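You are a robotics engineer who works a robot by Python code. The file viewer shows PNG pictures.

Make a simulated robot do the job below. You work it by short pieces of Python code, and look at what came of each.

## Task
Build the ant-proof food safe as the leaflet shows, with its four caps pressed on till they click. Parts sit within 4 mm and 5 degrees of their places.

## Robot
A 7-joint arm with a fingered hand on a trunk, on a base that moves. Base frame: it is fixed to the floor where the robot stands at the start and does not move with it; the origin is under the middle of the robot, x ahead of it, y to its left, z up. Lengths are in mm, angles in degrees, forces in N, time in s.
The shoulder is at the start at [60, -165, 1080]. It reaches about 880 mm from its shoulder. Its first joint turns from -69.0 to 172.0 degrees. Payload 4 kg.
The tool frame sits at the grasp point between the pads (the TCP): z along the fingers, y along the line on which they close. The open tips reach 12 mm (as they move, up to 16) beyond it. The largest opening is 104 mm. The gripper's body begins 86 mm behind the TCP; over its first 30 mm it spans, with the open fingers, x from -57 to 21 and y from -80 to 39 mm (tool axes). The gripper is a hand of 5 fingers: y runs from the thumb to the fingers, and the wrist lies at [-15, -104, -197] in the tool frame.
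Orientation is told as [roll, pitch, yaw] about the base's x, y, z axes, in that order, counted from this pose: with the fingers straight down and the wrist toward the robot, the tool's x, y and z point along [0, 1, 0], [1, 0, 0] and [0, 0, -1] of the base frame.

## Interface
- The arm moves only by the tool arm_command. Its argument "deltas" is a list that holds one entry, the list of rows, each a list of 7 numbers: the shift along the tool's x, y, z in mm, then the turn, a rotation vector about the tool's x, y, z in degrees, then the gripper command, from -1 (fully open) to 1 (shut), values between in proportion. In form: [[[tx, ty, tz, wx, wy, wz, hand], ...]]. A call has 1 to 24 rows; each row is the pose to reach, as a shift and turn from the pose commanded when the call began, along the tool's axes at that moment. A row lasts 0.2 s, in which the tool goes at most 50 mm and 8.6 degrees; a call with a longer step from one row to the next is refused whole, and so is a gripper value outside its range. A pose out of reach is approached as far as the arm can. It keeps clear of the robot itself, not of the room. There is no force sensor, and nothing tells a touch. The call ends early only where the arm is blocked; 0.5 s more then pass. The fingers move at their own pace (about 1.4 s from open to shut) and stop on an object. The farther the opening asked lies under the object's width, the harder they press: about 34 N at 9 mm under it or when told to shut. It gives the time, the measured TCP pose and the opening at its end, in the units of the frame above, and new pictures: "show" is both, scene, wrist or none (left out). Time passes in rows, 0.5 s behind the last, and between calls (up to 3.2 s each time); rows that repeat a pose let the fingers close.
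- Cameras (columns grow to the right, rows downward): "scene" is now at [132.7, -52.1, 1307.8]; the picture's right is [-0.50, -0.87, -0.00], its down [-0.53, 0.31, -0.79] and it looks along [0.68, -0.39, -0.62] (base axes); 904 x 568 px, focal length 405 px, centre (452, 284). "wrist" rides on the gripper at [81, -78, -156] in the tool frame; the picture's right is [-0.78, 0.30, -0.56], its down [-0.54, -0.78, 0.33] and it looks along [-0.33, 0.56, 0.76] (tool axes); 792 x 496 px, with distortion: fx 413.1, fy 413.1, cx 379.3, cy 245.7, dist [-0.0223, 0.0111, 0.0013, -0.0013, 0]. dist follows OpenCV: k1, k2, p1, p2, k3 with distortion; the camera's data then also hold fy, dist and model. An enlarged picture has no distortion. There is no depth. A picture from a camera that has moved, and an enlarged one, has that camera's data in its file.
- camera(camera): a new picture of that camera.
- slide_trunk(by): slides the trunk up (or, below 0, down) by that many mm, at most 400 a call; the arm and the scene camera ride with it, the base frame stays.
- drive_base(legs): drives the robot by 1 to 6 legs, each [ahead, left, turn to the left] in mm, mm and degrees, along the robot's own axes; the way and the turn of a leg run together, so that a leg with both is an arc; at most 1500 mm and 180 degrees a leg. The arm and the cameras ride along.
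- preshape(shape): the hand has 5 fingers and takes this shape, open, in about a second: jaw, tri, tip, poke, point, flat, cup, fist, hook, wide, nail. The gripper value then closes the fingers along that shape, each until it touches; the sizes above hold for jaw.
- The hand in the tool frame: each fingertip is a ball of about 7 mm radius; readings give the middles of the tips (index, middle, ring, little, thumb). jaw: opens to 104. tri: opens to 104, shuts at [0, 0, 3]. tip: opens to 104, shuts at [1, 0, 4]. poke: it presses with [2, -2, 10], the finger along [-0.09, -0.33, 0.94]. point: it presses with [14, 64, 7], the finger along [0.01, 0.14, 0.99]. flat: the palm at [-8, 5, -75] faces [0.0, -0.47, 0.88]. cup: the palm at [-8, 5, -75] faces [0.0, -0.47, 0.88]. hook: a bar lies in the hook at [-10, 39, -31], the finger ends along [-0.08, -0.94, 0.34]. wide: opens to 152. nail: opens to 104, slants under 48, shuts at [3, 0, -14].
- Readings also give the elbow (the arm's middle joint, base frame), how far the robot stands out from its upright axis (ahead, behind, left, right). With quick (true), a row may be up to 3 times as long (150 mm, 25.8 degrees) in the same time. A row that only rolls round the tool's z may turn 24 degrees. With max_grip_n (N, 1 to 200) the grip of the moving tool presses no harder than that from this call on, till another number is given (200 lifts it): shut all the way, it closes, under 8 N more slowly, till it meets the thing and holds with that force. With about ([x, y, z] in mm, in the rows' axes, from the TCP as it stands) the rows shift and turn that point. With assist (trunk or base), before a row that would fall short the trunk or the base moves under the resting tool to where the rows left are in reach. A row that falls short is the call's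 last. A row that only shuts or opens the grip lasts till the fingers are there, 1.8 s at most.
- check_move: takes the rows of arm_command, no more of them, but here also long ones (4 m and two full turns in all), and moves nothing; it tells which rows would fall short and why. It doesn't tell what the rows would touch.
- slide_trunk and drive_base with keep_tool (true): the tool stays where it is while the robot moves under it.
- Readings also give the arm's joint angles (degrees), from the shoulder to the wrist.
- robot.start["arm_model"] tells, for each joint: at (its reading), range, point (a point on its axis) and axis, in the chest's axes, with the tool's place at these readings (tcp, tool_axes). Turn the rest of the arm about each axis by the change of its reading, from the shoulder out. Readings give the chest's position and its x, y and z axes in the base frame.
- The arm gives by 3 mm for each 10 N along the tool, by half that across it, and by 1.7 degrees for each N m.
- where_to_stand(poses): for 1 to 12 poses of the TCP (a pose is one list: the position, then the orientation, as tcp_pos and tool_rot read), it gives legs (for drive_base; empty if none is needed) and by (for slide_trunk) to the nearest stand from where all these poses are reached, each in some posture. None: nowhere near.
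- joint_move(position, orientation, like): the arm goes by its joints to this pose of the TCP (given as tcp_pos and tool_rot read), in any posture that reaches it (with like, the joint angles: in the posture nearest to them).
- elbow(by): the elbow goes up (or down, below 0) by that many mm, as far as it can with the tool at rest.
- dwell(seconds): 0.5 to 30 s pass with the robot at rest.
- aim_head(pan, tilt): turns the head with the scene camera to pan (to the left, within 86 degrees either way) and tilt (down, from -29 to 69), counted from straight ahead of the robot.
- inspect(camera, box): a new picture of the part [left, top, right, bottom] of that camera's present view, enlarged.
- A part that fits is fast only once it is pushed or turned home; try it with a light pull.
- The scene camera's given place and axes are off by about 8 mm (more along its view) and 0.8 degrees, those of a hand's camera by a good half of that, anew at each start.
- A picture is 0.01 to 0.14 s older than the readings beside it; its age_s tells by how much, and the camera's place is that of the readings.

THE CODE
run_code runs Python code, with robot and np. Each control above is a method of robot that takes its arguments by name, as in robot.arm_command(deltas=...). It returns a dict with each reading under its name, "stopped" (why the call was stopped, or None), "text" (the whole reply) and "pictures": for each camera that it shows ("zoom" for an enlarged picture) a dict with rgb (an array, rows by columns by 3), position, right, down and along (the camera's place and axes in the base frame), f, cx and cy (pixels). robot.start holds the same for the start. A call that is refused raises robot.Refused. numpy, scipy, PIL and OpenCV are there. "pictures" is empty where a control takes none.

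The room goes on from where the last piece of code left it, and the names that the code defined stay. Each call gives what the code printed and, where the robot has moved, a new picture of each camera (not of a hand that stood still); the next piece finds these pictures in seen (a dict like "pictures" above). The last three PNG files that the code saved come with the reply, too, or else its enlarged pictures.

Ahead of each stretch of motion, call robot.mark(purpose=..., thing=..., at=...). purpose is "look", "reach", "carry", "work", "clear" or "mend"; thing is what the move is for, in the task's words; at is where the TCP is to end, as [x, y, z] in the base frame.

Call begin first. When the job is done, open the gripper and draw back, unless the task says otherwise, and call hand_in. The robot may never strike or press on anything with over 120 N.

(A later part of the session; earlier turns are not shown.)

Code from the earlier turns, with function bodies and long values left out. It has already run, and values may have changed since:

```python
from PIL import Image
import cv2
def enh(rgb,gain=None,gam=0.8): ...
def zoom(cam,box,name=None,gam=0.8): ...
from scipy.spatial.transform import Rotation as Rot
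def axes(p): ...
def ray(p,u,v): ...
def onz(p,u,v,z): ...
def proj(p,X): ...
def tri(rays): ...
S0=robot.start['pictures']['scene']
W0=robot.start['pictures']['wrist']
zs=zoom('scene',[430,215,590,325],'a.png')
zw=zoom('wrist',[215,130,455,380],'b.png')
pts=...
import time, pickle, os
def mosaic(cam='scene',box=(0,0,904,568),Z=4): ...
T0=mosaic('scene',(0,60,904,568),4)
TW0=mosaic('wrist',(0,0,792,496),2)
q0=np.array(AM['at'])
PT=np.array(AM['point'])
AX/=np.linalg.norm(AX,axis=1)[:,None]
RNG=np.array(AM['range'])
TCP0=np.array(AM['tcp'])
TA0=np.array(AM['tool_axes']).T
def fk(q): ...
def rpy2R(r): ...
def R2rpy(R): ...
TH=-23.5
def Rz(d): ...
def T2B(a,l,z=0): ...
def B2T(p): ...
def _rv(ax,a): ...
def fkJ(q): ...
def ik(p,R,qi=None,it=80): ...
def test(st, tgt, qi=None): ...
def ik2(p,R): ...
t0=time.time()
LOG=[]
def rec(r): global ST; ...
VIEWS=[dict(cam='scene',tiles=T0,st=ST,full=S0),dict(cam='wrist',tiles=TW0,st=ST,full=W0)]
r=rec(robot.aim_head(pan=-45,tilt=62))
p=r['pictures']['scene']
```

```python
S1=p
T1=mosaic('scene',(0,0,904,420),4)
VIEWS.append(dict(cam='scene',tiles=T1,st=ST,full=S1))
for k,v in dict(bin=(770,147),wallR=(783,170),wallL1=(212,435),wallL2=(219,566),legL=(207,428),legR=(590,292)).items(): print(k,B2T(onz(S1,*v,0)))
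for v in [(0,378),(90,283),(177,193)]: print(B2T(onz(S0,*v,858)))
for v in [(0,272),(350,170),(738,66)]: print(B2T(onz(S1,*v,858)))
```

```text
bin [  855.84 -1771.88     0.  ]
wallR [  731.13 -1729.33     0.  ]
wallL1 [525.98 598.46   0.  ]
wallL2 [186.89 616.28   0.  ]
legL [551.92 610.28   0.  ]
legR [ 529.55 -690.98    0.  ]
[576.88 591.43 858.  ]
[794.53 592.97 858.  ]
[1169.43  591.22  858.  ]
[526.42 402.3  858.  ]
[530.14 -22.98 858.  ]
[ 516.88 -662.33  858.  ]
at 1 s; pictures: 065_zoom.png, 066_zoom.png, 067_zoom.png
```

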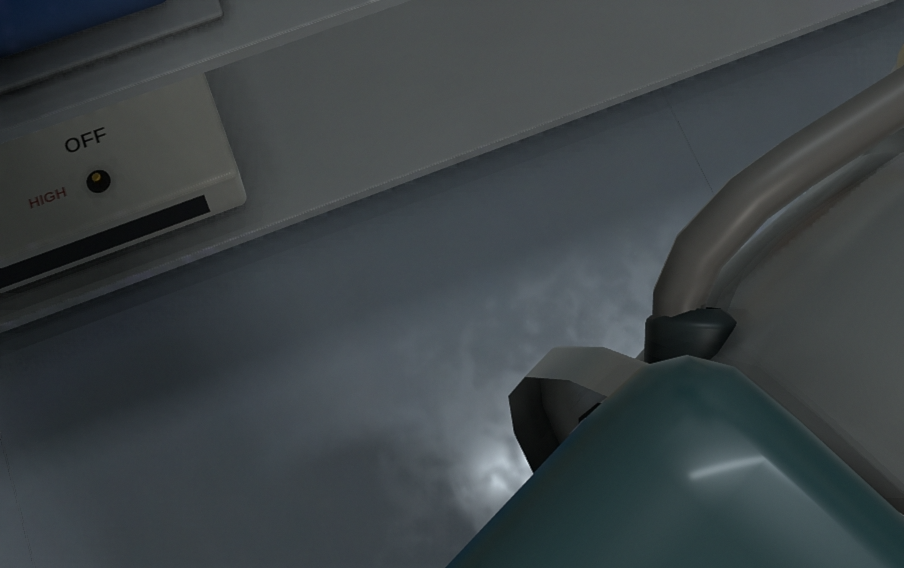

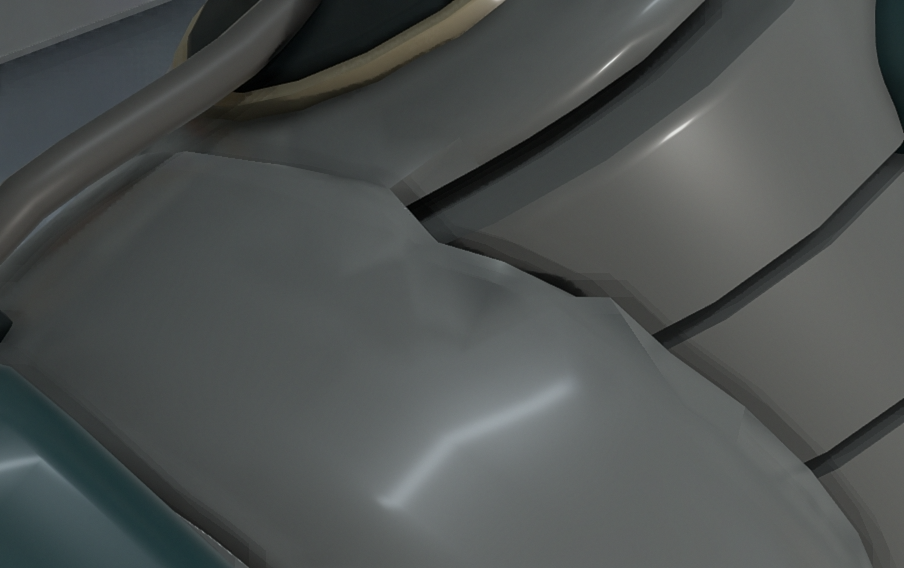

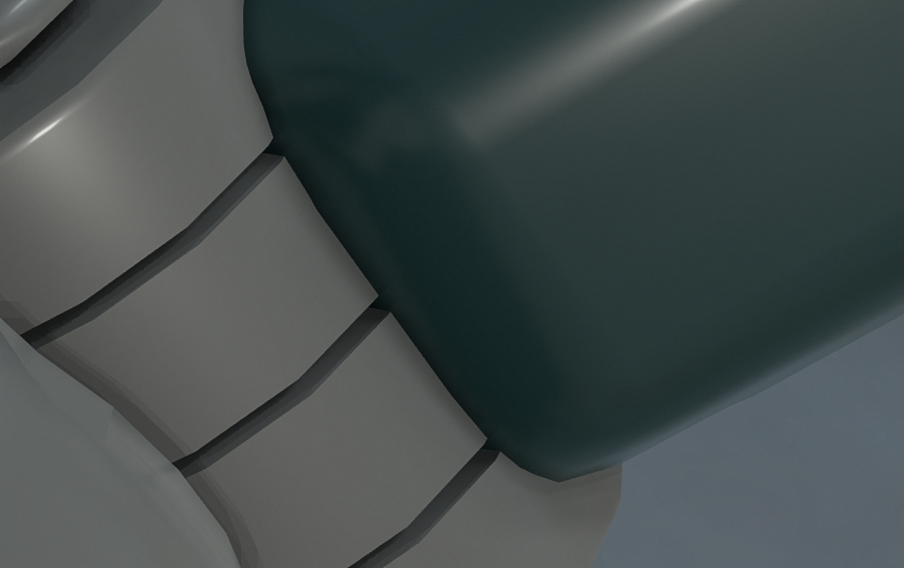

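```python
def tiny(): Image.new('RGB',(8,8)).save('t.png')
def leg_to(a,l,h):
    x,y,hd=ST['robot x, y, heading'];tg=T2B(a,l);th=h+TH-hd
    d=Rz(-hd)@(tg-np.array([x,y,0]))
    t=np.radians(th);k=1 if abs(t)<1e-6 else (t/2)/np.sin(t/2)
    d=Rz(-th/2)@d*k
    return [float(d[0]),float(d[1]),float(th)]
def where():
    x,y,hd=ST['robot x, y, heading'];b=B2T([x,y,0])
    print('robot T',b[:2].round(1),round(hd-TH,2),'chest',B2T(ST['chest position']),'tcp T',B2T(ST['tcp_pos']),'rot',np.array(ST['tool_rot']),'yawT',round(ST['tool_rot'][2]-TH,2),'gap',ST['finger_gap'],'q',np.array(ST['joint angles']).round(0),'elbow',B2T(ST['elbow']).round(0),'t',ST['time'],ST.get('stopped'))
robot.mark(purpose='reach',thing='first cup',at=T2B(646,-560,875).tolist())
lg=leg_to(245,-120,10);print(lg)
r=rec(robot.drive_base(legs=[lg]));where()
r=rec(robot.slide_trunk(by=100));where()
r=rec(robot.aim_head(pan=-28,tilt=46));where()
print(r['text'])
```

```text
[199.24753193905804, -189.50457402174627, -13.3]
robot T [ 246.8 -124.8] 9.5 chest [ 246.61 -126.78 1080.1 ] tcp T [ 674.15 -392.32 1174.3 ] rot [  0.1   0.  -14. ] yawT 9.5 gap 103.4 q [ 27. 122.   7. 111. 119. -75.  22.] elbow [ 314. -570. 1255.] t 3.7 None
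robot T [ 247.2 -125. ] 9.5 chest [ 247.91 -127.52 1180.4 ] tcp T [ 673.61 -393.32 1272.3 ] rot [  0.   -0.1 -13.9] yawT 9.6 gap 103.4 q [ 27. 122.   7. 112. 119. -75.  22.] elbow [ 315. -569. 1354.] t 5.5 None
robot T [ 247.2 -125. ] 9.5 chest [ 247.83 -127.34 1180.4 ] tcp T [ 673.49 -393.05 1272.6 ] rot [  0.   0. -14.] yawT 9.5 gap 103.4 q [ 27. 122.   7. 112. 119. -75.  22.] elbow [ 314. -568. 1353.] t 6.7 None
time: 6.7
tcp_pos: [460.9, -629.0, 1272.6]
tool_rot: [0.0, 0.0, -14.0]
finger_gap: 103.4
shape: jaw
fingertips: [[5.8, 57.5, 4.0], [-11.0, 58.9, 3.8], [-28.6, 59.0, 0.5], [-43.6, 57.3, -18.8], [0.2, -59.1, 2.8]]
joint angles: [27.3, 122.3, 7.0, 111.5, 118.8, -75.3, 22.5]
elbow: [61.6, -646.4, 1353.1]
trunk travel left (down, up): [-675.0, 235.0]
robot x, y, heading: [176.9, -213.2, -14.0]
stands out: [453.0, 240.0, 240.0, 534.0]
chest position: [176.5, -215.6, 1180.4]
chest axes: [[0.9708, -0.24, -0.0006], [0.24, 0.9708, 0.0036], [-0.0003, -0.0036, 1.0]]
head pan, tilt: [-28.1, 46.0]
at 7 s; pictures: scene, wrist
```

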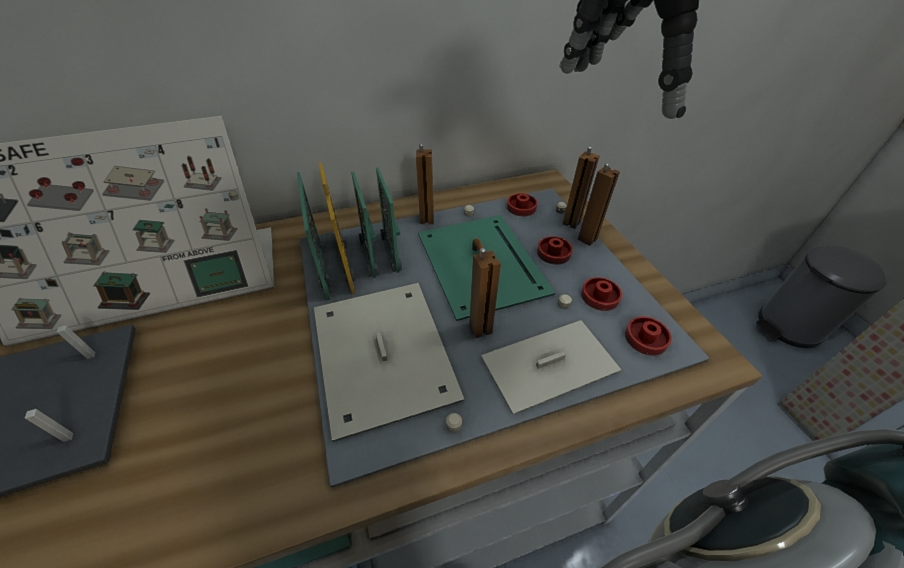

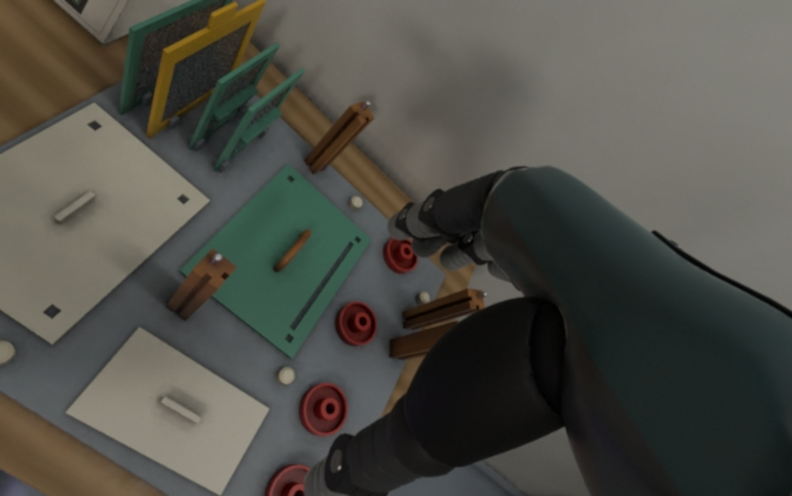

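```python
S2=r['pictures']['scene'];W2=seen['wrist']
T2=mosaic('scene',(0,0,770,500),4)
TW2=mosaic('wrist',(0,0,530,496),3)
VIEWS.append(dict(cam='scene',tiles=T2,st=ST,full=S2));VIEWS.append(dict(cam='wrist',tiles=TW2,st=ST,full=W2))
za=zoom('scene',[300,270,480,445],'a.png')
zb=zoom('scene',[405,200,600,345],'b.png')
zc=zoom('scene',[465,270,690,420],'c.png')
```

```text
at 7 s; pictures: a.png, b.png, c.png
```

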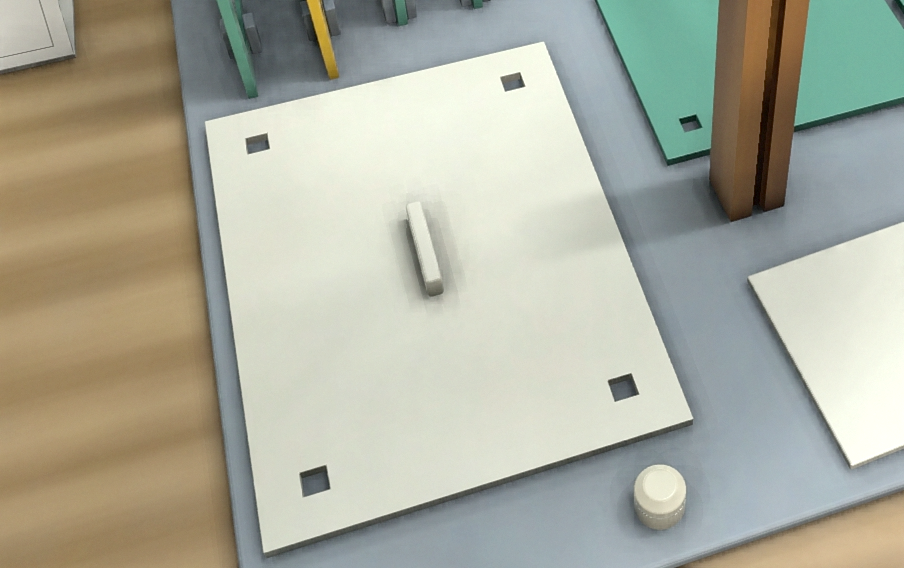

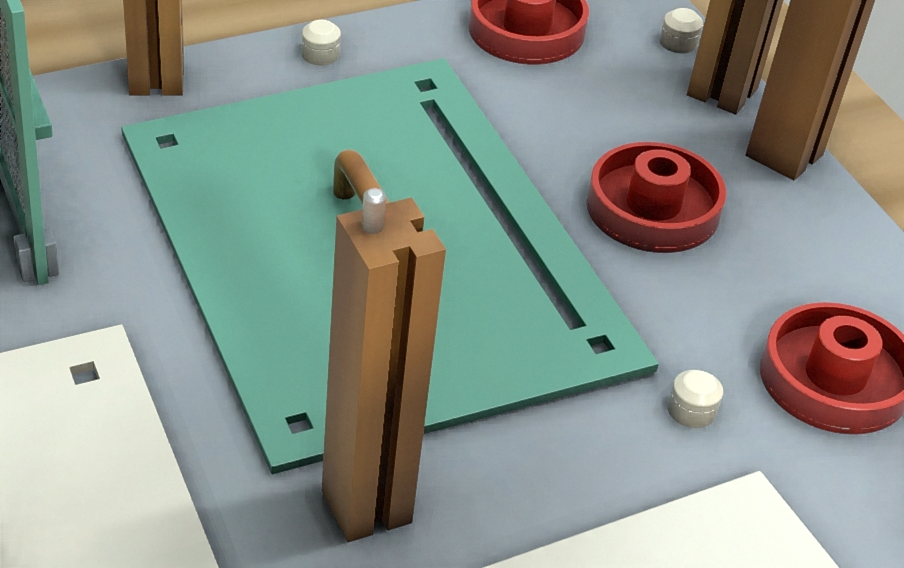

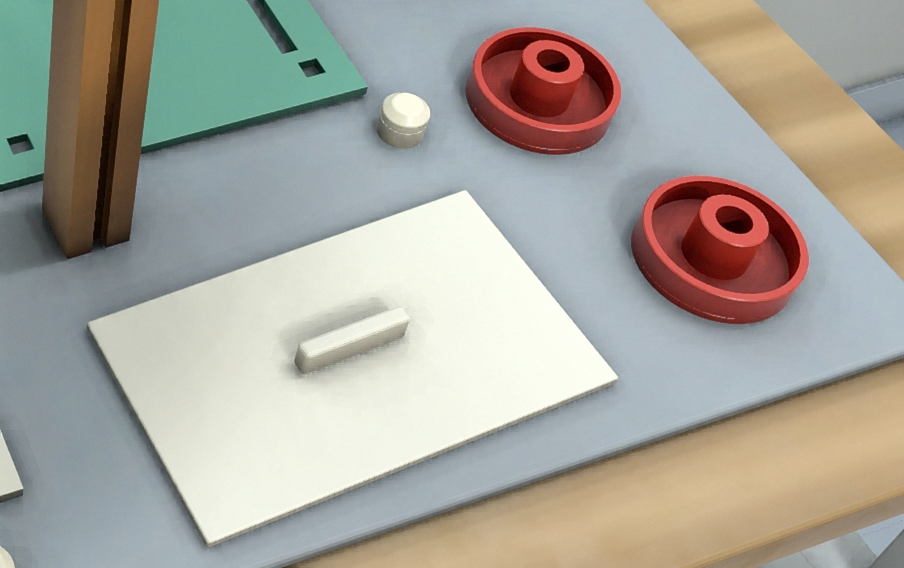

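```python
lib=r'''
from scipy.ndimage import map_coordinates, gaussian_filter1d
RT=Rz(-TH)
def rvm(d): return cv2.Rodrigues(np.radians(np.array(d,float)))[0]
def rzm(d):
    c,s=np.cos(np.radians(d)),np.sin(np.radians(d));return np.array([[c,-s,0],[s,c,0],[0,0,1.]])
def setp(n,v,sig=None,mean=None):
    v=np.array(v,float).ravel();PAR[n]=v.copy()
    if sig is not None: PRI[n]=(v.copy() if mean is None else np.array(mean,float),np.ones(len(v))*np.array(sig,float))
def prep(v,stance):
    i=[k for k,x in enumerate(VIEWS) if x is v][0]
    t=v['tiles'][0];v['R']=RT@axes(t);v['p']=RT@np.array(t['position']);v['id']=i;v['stance']=stance
    st=v['st'];v['tR']=RT@rpy2R(st['tool_rot']);v['tp']=RT@np.array(st['tcp_pos'])
    if 's%d'%stance not in PAR:
        setp('s%d'%stance,[0,0,0],[3,3,0.3]);SC[stance]=RT@np.array(st['robot x, y, heading'][:2]+[0])
    setp('v%d'%i,np.zeros(6),[.06,.06,.06,.3,.3,.3]);return v
def stT(k,P=None):
    P=P or PAR;s=P['s%d'%k];R=rzm(s[2]);return R,SC[k]-R@SC[k]+np.array([s[0],s[1],0])
def campose(v,P=None):
    P=P or PAR;c=P[v['cam']];w=P['v%d'%v['id']];Rs,ts=stT(v['stance'],P)
    return Rs@v['R']@rvm(c[:3]+w[:3]),Rs@(v['p']+v['R']@(c[3:6]+w[3:]))+ts,1+c[6]/100
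def pn(v,X,P=None):
    R,p,k=campose(v,P);c=(np.atleast_2d(X)-p)@R;return c[:,:2]/c[:,2:]*k
def vray(v,t,u,w):
    R,p,k=campose(v);d=R@np.array([(u+.5-t['cx'])/t['f']/k,(w+.5-t['cy'])/t['f']/k,1]);return p,d/np.linalg.norm(d)
def vz(v,t,u,w,z):
    o,d=vray(v,t,u,w);return o+d*(z-o[2])/d[2]
def px(t,m): return m*t['f']+np.array([t['cx'],t['cy']])-.5
# ---- model pieces: (X,T,vis) in the part's frame, c = camera in the part's frame
def seg(A,B,n,vis=True,m=0.12):
    A=np.array(A,float);B=np.array(B,float);s=(np.linspace(m,1-m,n) if n>1 else np.array([.5]))[:,None]
    return A+(B-A)*s,np.tile((B-A)/(np.linalg.norm(B-A)+1e-9),(n,1)),np.full(n,bool(vis))
def cat(L): return tuple(np.concatenate([l[i] for l in L]) for i in range(3))
def poly(C,n,m=.12,vis=True): return cat([seg(C[i],C[(i+1)%len(C)],n,vis,m) for i in range(len(C))])
def rect(x,y,z,w,h,n,m=.12,vis=True): return poly([(x-w/2,y-h/2,z),(x+w/2,y-h/2,z),(x+w/2,y+h/2,z),(x-w/2,y+h/2,z)],n,m,vis)
def circ(x,y,z,r,n,c=None,side=0,lim=0.15):
    a=np.arange(n)*2*np.pi/n;N=np.stack([np.cos(a),np.sin(a),0*a],1);X=np.array([x,y,z])+r*N
    vis=np.ones(n,bool)
    if side:
        d=c-X;d[:,2]=0;d/=np.linalg.norm(d,axis=1)[:,None];vis=side*(d*N).sum(1)>lim
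    return X,np.stack([-np.sin(a),np.cos(a),0*a],1),vis
def cyls(x,y,z0,z1,r,n,c):
    d=np.array([c[0]-x,c[1]-y]);D=np.linalg.norm(d);a0=np.arctan2(d[1],d[0]);da=np.arccos(min(r/D,1))
    return cat([seg((x+r*np.cos(a),y+r*np.sin(a),z0),(x+r*np.cos(a),y+r*np.sin(a),z1),n) for a in(a0-da,a0+da)])
def box(ce,sz,c,n=(4,4,4),sil=True,top=False,bottom=True,m=.12):
    ce=np.array(ce,float);h=np.array(sz,float)/2;L=[]
    for k in range(3):
        i,j=(k+1)%3,(k+2)%3
        for si in(-1,1):
            for sj in(-1,1):
                A=ce.copy();A[i]+=si*h[i];A[j]+=sj*h[j];B=A.copy();A[k]-=h[k];B[k]+=h[k]
                f1=si*(c[i]-A[i])>0;f2=sj*(c[j]-A[j])>0
                v=(f1!=f2) if sil else (f1 or f2)
                if k<2 and A[2]>ce[2] and top: v=f1 or f2
                if k<2 and A[2]<ce[2] and not bottom: v=False
                if n[k]:L.append(seg(A,B,n[k],v,m))
    return cat(L)
def pose6(q): return rzm(q[3])@rvm([q[4],q[5],0]),q[:3]
class Obj:
    def __init__(s,name,fn,deps=(),pose=None): s.name=name;s.fn=fn;s.deps=list(deps);s.pose=pose or name
    def RT(s,P=None): return pose6((P or PAR)[s.pose])
    def alld(s): return [s.pose]+s.deps
    def get(s,P,cp):
        R,t=s.RT(P);X,T,vis=s.fn(P,R.T@(cp-t));return X@R.T+t,T@R.T,vis
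def measure(v,o,w=1.5,thr=4,rel=0.45,mask=None):
    """w: search half width in px of the plain picture"""
    R,p,k=campose(v);X,T,vis=o.get(PAR,p)
    vis=vis&(((X-p)@R[:,2])>30)
    m=pn(v,X);m2=pn(v,X+T*.2);tn=m2-m;ln=np.linalg.norm(tn,axis=1);tn/=ln[:,None]+1e-12;nn=np.stack([-tn[:,1],tn[:,0]],1)
    if mask is not None: vis=vis&mask(X)
    idx=[];M=[];done=~vis
    for t in sorted(v['tiles'],key=lambda t:-t['f']):
        z=t['f']/405;W=max(3,int(round(w*z)))+3;H_,W_=t['rgb'].shape[:2];u=px(t,m);mg=W+3
        ok=np.where(~done&(u[:,0]>mg)&(u[:,0]<W_-mg)&(u[:,1]>mg)&(u[:,1]<H_-mg))[0]
        if not len(ok):continue
        done[ok]=True
        s=np.arange(-W,W+.1,.5);a=np.linspace(-.6*z,.6*z,5)
        G=u[ok,None,None,:]+s[None,:,None,None]*nn[ok,None,None,:]+a[None,None,:,None]*tn[ok,None,None,:]
        pr=np.stack([map_coordinates(t['rgb'][...,ch],[G[...,1],G[...,0]],order=1,output=float).mean(2) for ch in range(3)],-1)
        g=np.linalg.norm(gaussian_filter1d(pr,1.8 if v['cam']=='scene' else 2.5,axis=1,order=1,mode='nearest'),axis=2)*2
        for j,i in enumerate(ok):
            gg=g[j];pk=[q for q in range(5,len(s)-5) if gg[q]>=gg[q-1] and gg[q]>gg[q+1] and gg[q]>thr*.5]
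            if not pk:continue
            mx=max(gg[q] for q in pk);pk=[q for q in pk if gg[q]>rel*mx];q=min(pk,key=lambda q:abs(s[q]))
            d=s[q]+.5*.5*(gg[q-1]-gg[q+1])/(gg[q-1]-2*gg[q]+gg[q+1])
            idx.append(i);M.append(m[i]+nn[i]*d/t['f'])
    idx=np.array(idx,int)
    return dict(v=v,o=o,idx=idx,M=np.array(M).reshape(-1,2),N=nn[idx],sig=(.15 if v['cam']=='scene' else .25)/405)
def bres(b,P):
    if 'fn' in b: return b['fn'](P)
    v=b['v'];R,p,k=campose(v,P);X=b['o'].get(P,p)[0][b['idx']];c=(X-p)@R
    return ((c[:,:2]/c[:,2:]*k-b['M'])*b['N']).sum(1)/b['sig']
def bdeps(b):
    if 'fn' in b: return b['deps']
    v=b['v'];return [v['cam'],'v%d'%v['id'],'s%d'%v['stance']]+b['o'].alld()
def solve(B,free,it=4,c=1.5,cov=False):
    B=[b for b in B if 'fn' in b or len(b['idx'])]
    free=[n for n in dict.fromkeys(free)];off={};N=0
    for n in free: off[n]=N;N+=len(PAR[n])
    for k in range(it):
        H=np.eye(N)*1e-6;g=np.zeros(N);RS=[]
        for b in B:
            r=bres(b,PAR);RS.append(r);ds=[n for n in dict.fromkeys(bdeps(b)) if n in off]
            if not ds:continue
            cols=[];J=[]
            for n in ds:
                for i in range(len(PAR[n])):
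                    if n in PRI and PRI[n][1][i]<1e-4: continue
                    x=PAR[n][i];PAR[n][i]=x+1e-3;J.append((bres(b,PAR)-r)/1e-3);PAR[n][i]=x;cols.append(off[n]+i)
            if not cols: continue
            J=np.array(J).T;w=b.get('w',1)*(1/(1+(r/c)**2) if b.get('rob',True) else np.ones(len(r)))
            H[np.ix_(cols,cols)]+=J.T@(J*w[:,None]);g[cols]+=J.T@(r*w)
        for n in free:
            if n in PRI:
                m,s=PRI[n];s=np.maximum(s,1e-5);i=off[n]+np.arange(len(m));H[i,i]+=1/s**2;g[i]+=(PAR[n]-m)/s**2
        d=-np.linalg.solve(H,g)
        for n in free: PAR[n]=PAR[n]+d[off[n]:off[n]+len(PAR[n])]
    r=np.concatenate([bres(b,PAR) for b in B])
    out=dict(n=len(r),med=round(float(np.median(abs(r))),2),inl=round(float((abs(r)<2).mean()),2))
    if cov:
        C=np.sqrt(np.diag(np.linalg.inv(H)));out['sd']={n:C[off[n]:off[n]+len(PAR[n])] for n in free}
    return out
def fit(pairs,free,ws=(3,1.5,1),extra=(),it=3,cov=False,**kw):
    for w in ws:
        B=[measure(v,o,w,**kw) for v,o in pairs]
        out=solve(B+list(extra),free,it,c=max(1.5,w*1.5),cov=cov)
    return B,out
def render(v,cen,half,size=(904,568)):
    """picture round the point cen, half = half width in mm"""
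    R,p,k=campose(v);m=pn(v,np.array(cen,float))[0];D=(np.array(cen)-p)@R[:,2];f=size[0]/2/(half/D)
    t=dict(f=f,cx=size[0]/2-m[0]*f,cy=size[1]/2-m[1]*f);im=np.zeros((size[1],size[0],3),np.uint8)
    for s in sorted(v['tiles'],key=lambda t:t['f']):
        a=f/s['f'];A=np.array([[a,0,t['cx']-.5-a*(s['cx']-.5)],[0,a,t['cy']-.5-a*(s['cy']-.5)]])
        w=cv2.warpAffine(s['rgb'],A,size,flags=cv2.INTER_CUBIC,borderMode=cv2.BORDER_REPLICATE);mk=cv2.warpAffine(np.ones(s['rgb'].shape[:2],np.uint8),A,size,flags=cv2.INTER_NEAREST)>0
        im[mk]=w[mk]
    t['rgb']=im;return t
def show(v,cen,half,objs=(),name='a.png',size=(904,568),pts=(),gam=.8):
    t=render(v,cen,half,size);im=enh(t['rgb'],gam=gam).copy();R,p,k=campose(v)
    for o in objs:
        X,T,vis=o.get(PAR,p);a=px(t,pn(v,X));b=px(t,pn(v,X+T*.1))-a;b/=np.linalg.norm(b,axis=1)[:,None]+1e-9
        for i in np.where(vis)[0]:
            if abs(a[i]).max()<3000: cv2.line(im,tuple(((a[i]-b[i]*3)*16).astype(int).tolist()),tuple(((a[i]+b[i]*3)*16).astype(int).tolist()),(255,0,255),1,cv2.LINE_AA,4)
    for X in pts:
        a=px(t,pn(v,np.array(X,float)))[0];cv2.drawMarker(im,tuple(np.round(a).astype(int).tolist()),(0,255,255),cv2.MARKER_CROSS,9,1)
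    t['im']=im
    if name:Image.fromarray(im).save(name)
    return t
'''
open('lib1.py','w').write(lib)
PAR={};PRI={};SC={}
exec(lib)
setp('scene',np.zeros(7),[.8,.8,.8,5,5,8,.3]);setp('wrist',np.zeros(7),[.5,.5,.5,3,3,5,.3])
for v,s in zip(VIEWS,[0,0,0,1,1]): prep(v,s)
PRI['s1']=(np.zeros(3),np.ones(3)*1e-5)
V0,VW0,V1,V2,VW2=VIEWS
for a,b in [((168,120.5),(258,143.5)),((244,428),(315,480.5)),((646.5,397),(623,387)),((499.5,100),(512.5,82)),((102.5,94),(205.5,121)),((180,483),(265,552)),((740,438),(692.5,420)),((541.5,68),(544.5,42))]:
    print(tri([vray(V0,zs,*a),vray(V2,za,*b)]))
print([vz(V2,zb,*u,862) for u in [(122,128),(443,58),(657,366),(272,467),(166.5,141),(426,86),(600.5,344.5),(299,423),(420,102),(434,100),(585,326),(569,329)]])
print([vz(V2,zc,*u,860) for u in [(87,323),(464,191),(618,378),(208,543)]])
```

```text
(array([874.15, -86.4 , 852.91]), [np.float64(1.5699063983686), np.float64(1.5699063983686954)])
(array([672.16, -87.61, 855.87]), [np.float64(1.6956870243396418), np.float64(1.6956870243396658)])
(array([ 673.05, -227.31,  855.19]), [np.float64(1.9387078302082192), np.float64(1.9387078302082466)])
(array([ 874.16, -226.32,  852.69]), [np.float64(1.7723793112037818), np.float64(1.772379311203865)])
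(array([899.58, -61.42, 852.39]), [np.float64(1.2232206247265096), np.float64(1.2232206247264155)])
(array([647.75, -63.01, 855.18]), [np.float64(1.8576946685502203), np.float64(1.8576946685501052)])
(array([ 647.15, -251.47,  856.17]), [np.float64(2.1561813861336714), np.float64(2.156181386133729)])
(array([ 899.85, -251.51,  851.37]), [np.float64(1.9557002296818238), np.float64(1.9557002296817994)])
[array([1029.24, -288.62,  862.  ]), array([1031.6 , -474.48,  862.  ]), array([ 785.62, -474.88,  862.  ]), array([ 785.79, -289.5 ,  862.  ]), array([1011.29, -308.  ,  862.  ]), array([1011.15, -455.65,  862.  ]), array([ 805.95, -456.69,  862.  ]), array([ 805.5 , -308.84,  862.  ]), array([ 999.18, -447.13,  862.  ]), array([ 998.37, -454.97,  862.  ]), array([ 818.94, -455.29,  862.  ]), array([ 819.56, -447.35,  862.  ])]
[array([ 706.56, -303.09,  860.  ]), array([ 718.17, -487.52,  860.  ]), array([ 614.26, -495.73,  860.  ]), array([ 602.21, -310.41,  860.  ])]
at 7 s; pictures: none, as the robot has not moved
```

```python
# long axis of plates = local x ; origin in the middle of the top face
def floor_fn(P,c):
    L,W,hx,hy,hs=P['dfloor'][:5]
    return cat([rect(0,0,0,L,W,12,.04)]+[rect(sx*hx/2,sy*hy/2,0,hs,hs,2,.33) for sx in(-1,1) for sy in(-1,1)])
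def roof_fn(P,c):
    L,W,hx,hy,hs,sl,sy0,sw=P['droof'][:8]
    return cat([rect(0,0,0,L,W,12,.04)]+[rect(sx*hx/2,sy*hy/2,0,hs,hs,2,.33) for sx in(-1,1) for sy in(-1,1)]+[seg((-sl/2,sy0+s*sw/2,0),(sl/2,sy0+s*sw/2,0),8) for s in(-1,1)]+[seg((s*sl/2,sy0-sw/2,0),(s*sl/2,sy0+sw/2,0),1) for s in(-1,1)])
def shelf_fn(P,c):
    L,W=P['dshelf'][:2];return rect(0,0,0,L,W,10,.05)
FLAT=[1e3,1e3,1e3,1e3,1e-5,1e-5]
setp('dfloor',[250,188,200,139,12],30);setp('droof',[250,188,208,149,11,183,-70,8],30);setp('dshelf',[187,105],30)
setp('floor',[770,-156,856,0,0,0],FLAT);setp('roof',[915,-385,856,0,0,0],FLAT);setp('shelf',[663,-402,855,93.6,0,0],FLAT)
floor=Obj('floor',floor_fn,['dfloor']);roof=Obj('roof',roof_fn,['droof']);shelf=Obj('shelf',shelf_fn,['dshelf'])
# start from hand-picked points
def ptblock(v,t,uv,fX,deps,sig=.3):
    m=(np.array(uv,float)+.5-[t['cx'],t['cy']])/t['f']
    return dict(fn=lambda P:((pn(v,fX(P),P)-m)*405/sig).ravel(),deps=[v['cam'],'v%d'%v['id'],'s%d'%v['stance']]+deps)
def loc(o,f): 
    def g(P):
        R,t=o.RT(P);return np.array(f(P),float)@R.T+t
    return g
fh=lambda sx,sy:(lambda P:[[sx*P['dfloor'][2]/2,sy*P['dfloor'][3]/2,0]])
fc=lambda sx,sy:(lambda P:[[sx*P['dfloor'][0]/2,sy*P['dfloor'][1]/2,0]])
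rh=lambda sx,sy:(lambda P:[[sx*P['droof'][2]/2,sy*P['droof'][3]/2,0]])
rc=lambda sx,sy:(lambda P:[[sx*P['droof'][0]/2,sy*P['droof'][1]/2,0]])
sc_=lambda sx,sy:(lambda P:[[sx*P['dshelf'][0]/2,sy*P['dshelf'][1]/2,0]])
PB=[]
def add(v,t,o,L,sig=.3):
    for f,uv in L: PB.append(ptblock(v,t,[uv],loc(o,f),o.alld(),sig))
add(V0,zs,floor,[(fh(1,1),(168,120.5)),(fh(-1,1),(244,428)),(fh(-1,-1),(646.5,397)),(fh(1,-1),(499.5,100)),(fc(1,1),(102.5,94)),(fc(-1,1),(180,483)),(fc(-1,-1),(740,438)),(fc(1,-1),(541.5,68))])
add(V0,zs,roof,[(rh(-1,1),(740.5,163.5))])
add(V2,za,floor,[(fh(1,1),(258,143.5)),(fh(-1,1),(315,480.5)),(fh(-1,-1),(623,387)),(fh(1,-1),(512.5,82)),(fc(1,1),(205.5,121)),(fc(-1,1),(265,552)),(fc(-1,-1),(692.5,420)),(fc(1,-1),(544.5,42))])
add(VW0,zw,floor,[(fh(1,1),(491.5,95.5)),(fh(-1,1),(311.5,216.5)),(fh(-1,-1),(442,388)),(fc(1,1),(490,59)),(fc(-1,1),(258.5,205))],.7)
add(VW0,zw,roof,[(rh(-1,1),(617,361))],.7)
add(V2,zb,roof,[(rc(1,1),(122,128)),(rc(1,-1),(443,58)),(rc(-1,-1),(657,366)),(rc(-1,1),(272,467)),(rh(1,1),(166.5,141)),(rh(1,-1),(426,86)),(rh(-1,-1),(600.5,344.5)),(rh(-1,1),(299,423))])
add(V2,zc,shelf,[(sc_(1,-1),(87,323)),(sc_(-1,-1),(464,191)),(sc_(-1,1),(618,378)),(sc_(1,1),(208,543))])
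add(V0,S0,shelf,[(sc_(1,-1),(582,275.5)),(sc_(-1,-1),(670.5,266)),(sc_(-1,1),(708,301)),(sc_(1,1),(608.5,314))],1.5)
add(V1,S1,floor,[(fc(1,1),(321,21)),(fc(-1,1),(357,113)),(fc(-1,-1),(472,85)),(fc(1,-1),(420,3))],1.5)
add(VW2,W2,floor,[(fh(1,1),(95,125)),(fh(1,-1),(183,199)),(fh(-1,-1),(52,311))],2.5)
add(VW2,W2,roof,[(rh(1,1),(290,178)),(rh(1,-1),(357,240)),(rh(-1,-1),(290,338))],2)
allv=lambda:['v%d'%v['id'] for v in VIEWS]+[k for k in PAR if k[0]=='s' and k[1:].isdigit()]
FREE=['scene','wrist','floor','roof','shelf','dfloor','droof','dshelf']
print(solve(PB,FREE+allv(),8,c=5))
prs=[(v,o) for v in VIEWS for o in(floor,roof,shelf) if not(v is VW0 and o is not floor)]
B,out=fit(prs,FREE+allv(),(2,1,1),cov=True)
for k in FREE+allv(): print(k,PAR[k],out['sd'][k])
print(out['n'],out['med'],out['inl'])
show(V2,[800,-300,856],300,[floor,roof,shelf],'a.png');show(VW2,[800,-300,856],300,[floor,roof,shelf],'b.png');show(V0,[800,-300,856],300,[floor,roof,shelf],'c.png');
```

```text
{'n': 98, 'med': 0.27, 'inl': 1.0}
scene [  0.32   0.48   0.12  -2.07   2.49 -18.13   0.05] [0.05 0.12 0.13 2.25 1.32 1.77 0.15]
wrist [ 0.07 -0.01 -0.11  2.76  0.7  10.21 -0.31] [0.12 0.09 0.14 2.1  1.83 2.04 0.19]
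floor [ 761.55 -157.84  866.06   -0.05    0.      0.  ] [2.37 2.25 2.67 0.17 0.   0.  ]
roof [ 906.08 -387.47  866.27   -0.16    0.      0.  ] [2.88 2.57 2.69 0.17 0.   0.  ]
shelf [ 652.54 -402.78  864.26   93.48    0.      0.  ] [2.17 2.3  2.68 0.17 0.   0.  ]
dfloor [250.44 190.36 200.32 140.31  11.65] [0.92 0.69 0.74 0.51 0.07]
droof [250.25 191.01 210.27 151.11  10.18 184.11 -70.44   8.69] [0.97 0.7  0.82 0.56 0.1  0.84 0.26 0.12]
dshelf [189.89 106.94] [0.68 0.39]
v0 [ 0.03  0.01  0.03  0.11 -0.07 -0.2 ] [0.04 0.05 0.04 0.27 0.28 0.28]
v1 [ 0.01  0.03 -0.02  0.17 -0.05  0.  ] [0.05 0.05 0.05 0.28 0.29 0.28]
v2 [ 0.02 -0.   -0.02 -0.16  0.11  0.05] [0.04 0.05 0.05 0.27 0.29 0.29]
v3 [-0.05  0.   -0.01  0.04 -0.03  0.12] [0.04 0.04 0.04 0.29 0.28 0.27]
v4 [-0.01 -0.03  0.01 -0.14  0.05  0.03] [0.05 0.05 0.05 0.29 0.29 0.28]
s0 [-1.33  1.16  0.02] [1.07 1.04 0.06]
s1 [0. 0. 0.] [0. 0. 0.]
828 0.31 0.98
at 7 s; pictures: a.png, b.png, c.png
```

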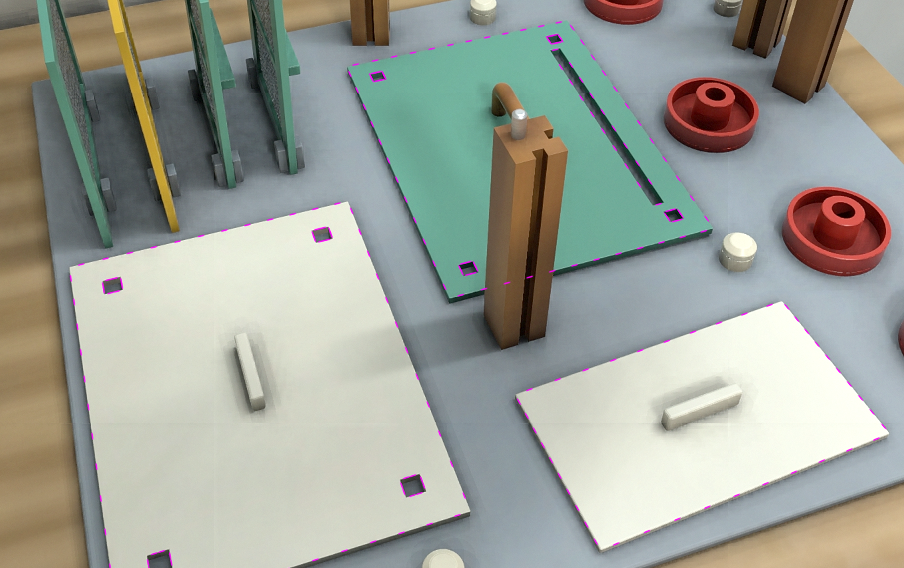

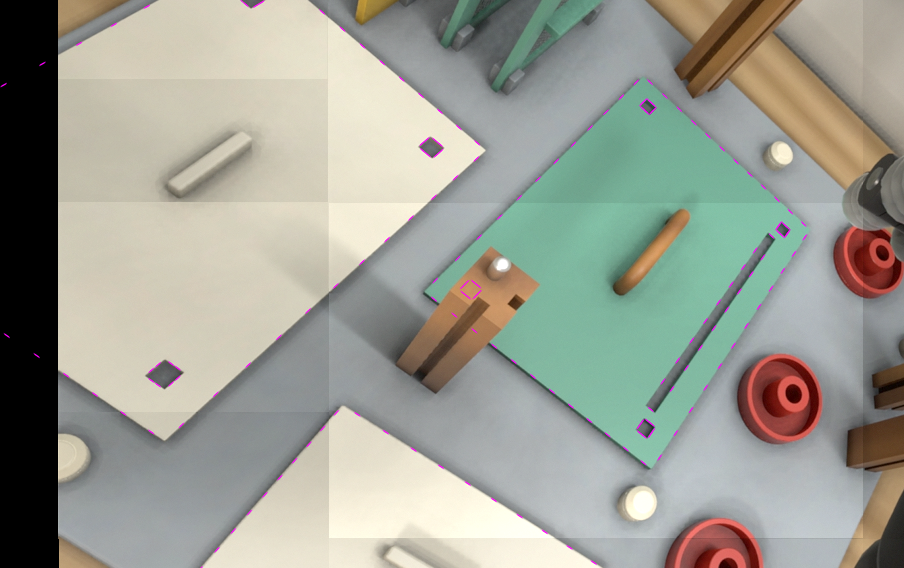

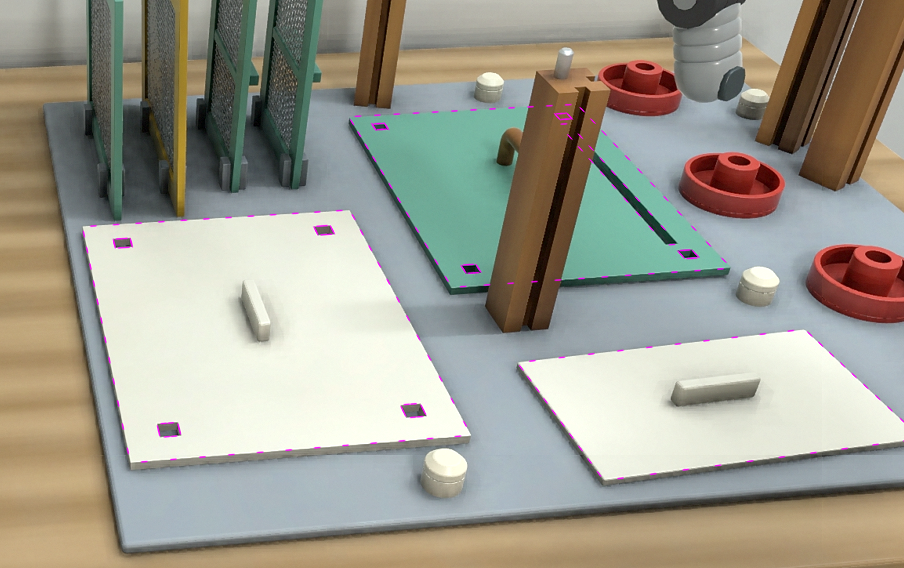

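```python
def tips(v):
    Rs,ts=stT(v['stance']);return (np.array(v['st']['fingertips'])@v['tR'].T+v['tp'])@Rs.T+ts
show(V2,tips(V2)[[0,4]].mean(0)+[0,0,20],110,[],'a.png',pts=tips(V2))
show(VW0,tips(VW0)[[0,4]].mean(0),110,[],'b.png',pts=tips(VW0))
tp=show(V2,[760,280,900],130,[],'c.png')
```

```text
at 7 s; pictures: a.png, b.png, c.png
```

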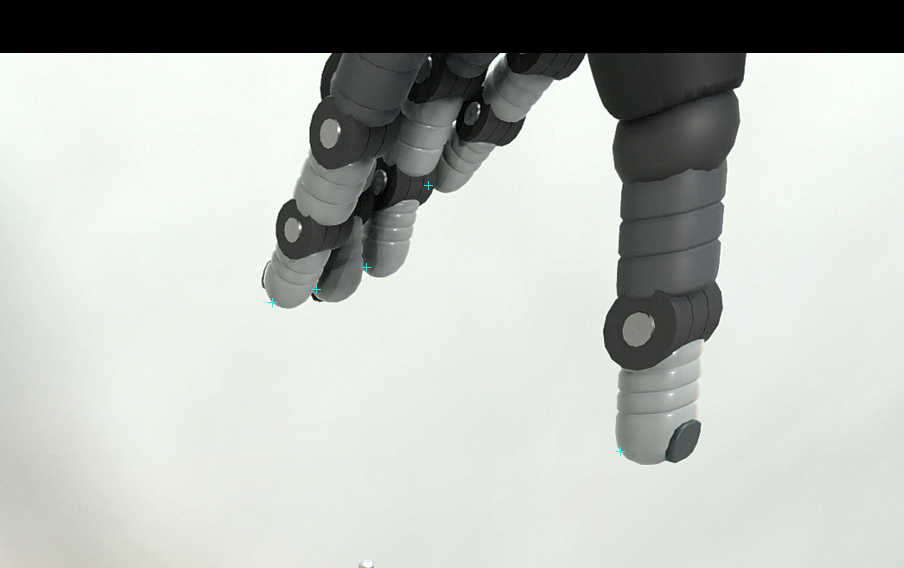

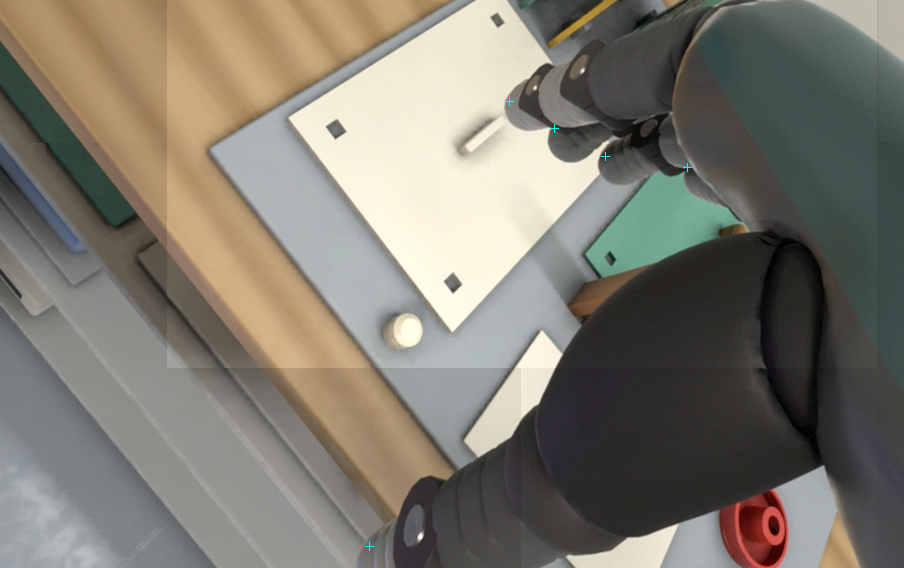

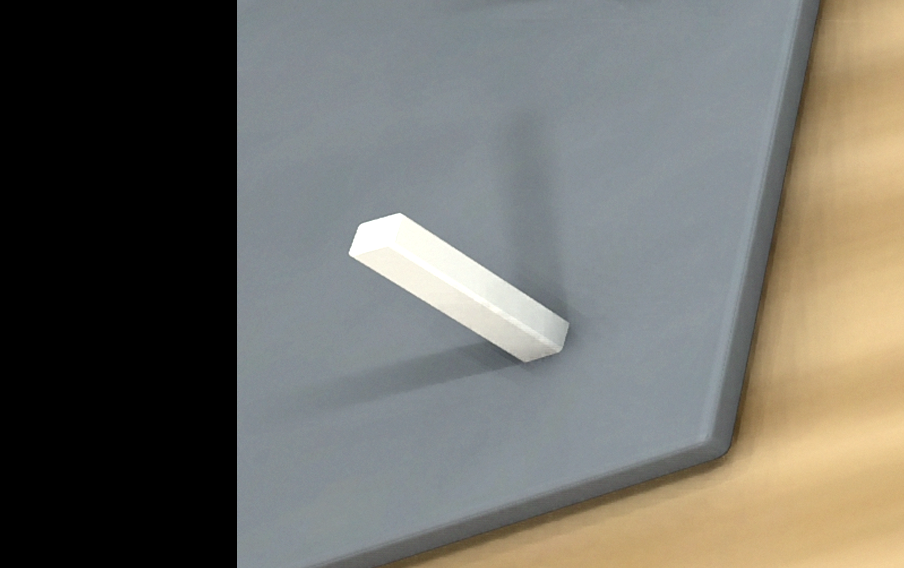

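```python
def tipblock(v,t,L,sig):
    ft=np.array(v['st']['fingertips'])[[i for i,_ in L]]@v['tR'].T+v['tp']
    def fX(P):
        Rs,ts=stT(v['stance'],P);return ft@Rs.T+ts
    return ptblock(v,t,[uv for _,uv in L],fX,[],sig)
ta=render(V2,tips(V2)[[0,4]].mean(0)+[0,0,20],110);tb=render(VW0,tips(VW0)[[0,4]].mean(0),110)
HB=[tipblock(V2,ta,[(0,(289,285)),(1,(339,279)),(2,(386,255)),(4,(655,428))],1.2),
    tipblock(VW0,tb,[(0,(529,106)),(1,(571,140)),(2,(621,163))],1.5)]
B,out=fit(prs,FREE+allv(),(1,1),extra=HB,cov=True)
for k in FREE+['s0']: print(k,PAR[k],out['sd'][k])
print(out['n'],out['med'],out['inl'],[bres(b,PAR) for b in HB])
t1=show(V2,[745,-312,945],110,[],'a.png',size=(700,800))
t2=show(V2,[646,-560,870],50,[],'b.png')
t3=show(V0,[825,380,900],190,[],'c.png')
```

```text
scene [  0.31   0.48   0.13  -6.77   5.17 -15.28  -0.  ] [0.05 0.09 0.1  1.04 0.62 1.06 0.15]
wrist [ 0.08 -0.01 -0.09 -2.04 -1.81 12.69 -0.3 ] [0.1  0.08 0.11 0.66 0.59 1.31 0.18]
floor [ 762.49 -153.29  862.89   -0.05    0.      0.  ] [1.43 0.68 1.6  0.14 0.   0.  ]
roof [ 906.82 -382.68  863.11   -0.16    0.      0.  ] [1.66 0.95 1.62 0.14 0.   0.  ]
shelf [ 653.58 -397.97  861.1    93.47    0.      0.  ] [1.09 0.81 1.61 0.14 0.   0.  ]
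dfloor [250.17 190.16 200.1  140.16  11.64] [0.71 0.53 0.57 0.39 0.06]
droof [249.96 190.8  210.03 150.95  10.17 183.9  -70.36   8.68] [0.77 0.54 0.66 0.44 0.1  0.72 0.21 0.12]
dshelf [189.69 106.82] [0.52 0.3 ]
s0 [-0.29  0.8   0.03] [0.83 0.87 0.05]
842 0.32 0.98 [array([ 0.6 ,  0.41, -0.89, -1.03, -0.05, -0.71, -1.87,  1.41]), array([-1.19,  1.18, -0.01, -1.08,  0.31,  0.71])]
at 7 s; pictures: a.png, b.png, c.png
```

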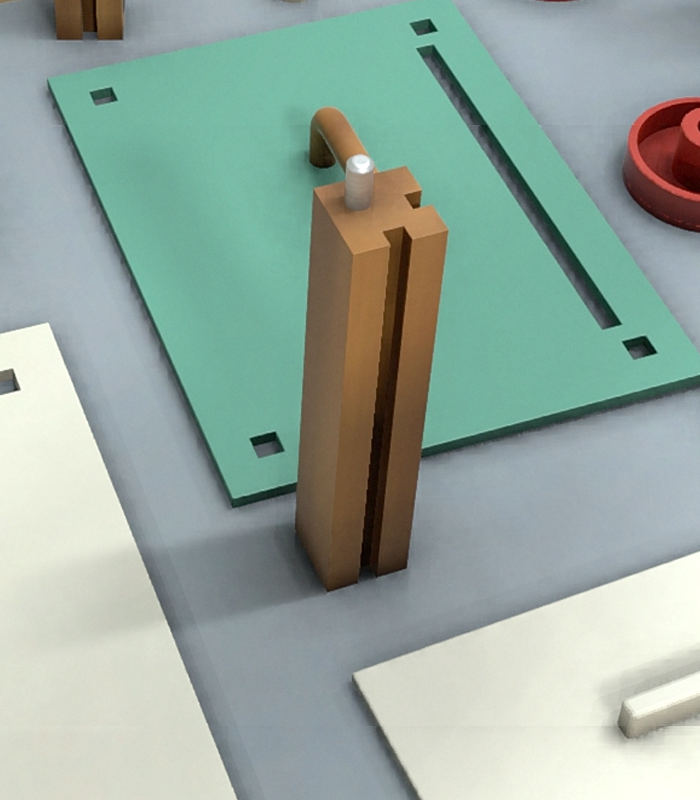

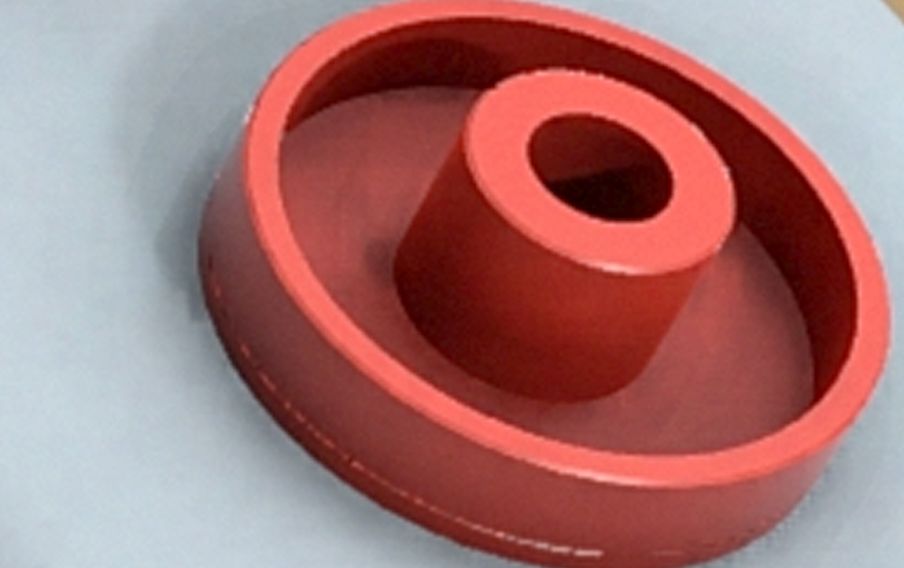

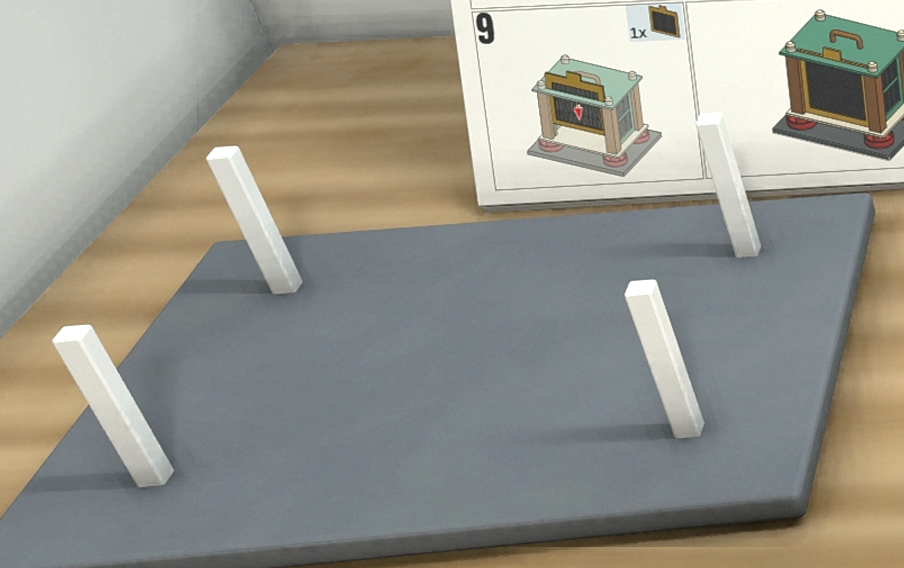

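```python
def cup_fn(P,c):
    ro,ri,h,rh_,rb,hh=P['dcup']   # origin: bottom centre
    return cat([circ(0,0,h,ri,24),circ(0,0,h,ro,24,c,-1),circ(0,0,0,ro,24,c,1,.4),circ(0,0,hh,rb,12),circ(0,0,hh,rh_,16),cyls(0,0,0,h,ro,2,c)])
def pins_fn(P,c):
    s,h=P['dpin'];hx,hy=P['dfloor'][2:4]  # origin: top face of base plate, x along the long side
    return cat([box((sx*hx/2,sy*hy/2,h/2),(s,s,h),c,(2,2,6),m=.25) for sx in(-1,1) for sy in(-1,1)])
def post_fn(P,c):
    # origin: bottom centre; grooves on -x and -y faces, stud toward +x,+y
    s,h,gw,gd,go,so,sr,sh=P['dpost'];e=s/2;L=[]
    C=[(e,e),(-e,e),(-e,go+gw/2),(-e+gd,go+gw/2),(-e+gd,go-gw/2),(-e,go-gw/2),(-e,-e),(go-gw/2,-e),(go-gw/2,-e+gd),(go+gw/2,-e+gd),(go+gw/2,-e),(e,-e)]
    for i in range(12):
        A=np.array(C[i]);Bq=np.array(C[(i+1)%12]);n=[4,2,1,1,1,2,2,1,1,1,2,4][i]
        L.append(seg((*A,h),(*Bq,h),n,True,.25))
    L.append(box((0,0,h/2),(s,s,h),c,(0,0,8)))
    for sg in(-1,1):
        L.append(seg((-e,go+sg*gw/2,0),(-e,go+sg*gw/2,h),6,c[0]<-e-.3*abs(c[1])))
        L.append(seg((go+sg*gw/2,-e,0),(go+sg*gw/2,-e,h),6,c[1]<-e-.3*abs(c[0])))
    for i,(nx,ny) in {0:(0,1),1:(-1,0),5:(-1,0),6:(0,-1),10:(0,-1),11:(1,0)}.items():
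        L.append(seg((*C[i],0),(*C[(i+1)%12],0),2,nx*c[0]+ny*c[1]>e+20,.25))
    L.append(cyls(so,so,h,h+sh-2,sr,3,c))
    return cat(L)
zm=857
A=[vz(V2,t1,*u,1010) for u in [(313,190),(407,166),(448,231),(354,254),(388,246),(412,240),(383,231),(359,203)]];print(np.array(A))
print([vz(V2,t1,*u,zm) for u in [(295,535),(328,590),(408,569)]])
print([vz(V2,t2,*u,zm+25) for u in [(600,168),(528,150),(673,185),(464,140),(736,205)]])
print([vz(V0,t3,*u,865) for u in [(152,476),(687,429),(746,251),(285,286)]],[vz(V0,t3,*u,935) for u in [(73,333),(642,287),(709,118),(223,153)]])
print(tri([vray(V0,t3,642,287),vray(V2,tp,376,234)]),tri([vray(V0,t3,677,438),vray(V2,tp,527,362)]))
```

```text
[[ 773.68 -307.98 1010.  ]
 [ 774.69 -338.9  1010.  ]
 [ 744.13 -339.04 1010.  ]
 [ 743.93 -309.31 1010.  ]
 [ 743.88 -319.93 1010.  ]
 [ 743.98 -327.54 1010.  ]
 [ 750.27 -320.99 1010.  ]
 [ 763.87 -318.87 1010.  ]]
[array([ 763.83, -303.83,  857.  ]), array([ 737.82, -306.17,  857.  ]), array([ 737.26, -335.69,  857.  ])]
[array([ 647.72, -575.9 ,  882.  ]), array([ 652.37, -570.  ,  882.  ]), array([ 643.18, -581.96,  882.  ]), array([ 655.82, -564.2 ,  882.  ]), array([ 638.67, -586.69,  882.  ])]
[array([750.96, 480.78, 865.  ]), array([756.94, 278.47, 865.  ]), array([896.71, 283.65, 865.  ]), array([891.12, 485.41, 865.  ])] [array([747.54, 476.54, 935.  ]), array([754.39, 275.69, 935.  ]), array([894.61, 281.54, 935.  ]), array([886.92, 481.55, 935.  ])]
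(array([753.61, 275.47, 935.62]), [np.float64(0.1780107880235359), np.float64(0.17801078802343095)]) (array([749.  , 280.13, 866.54]), [np.float64(0.0259637588391844), np.float64(0.0259637588391717)])
at 7 s; pictures: none, as the robot has not moved
```

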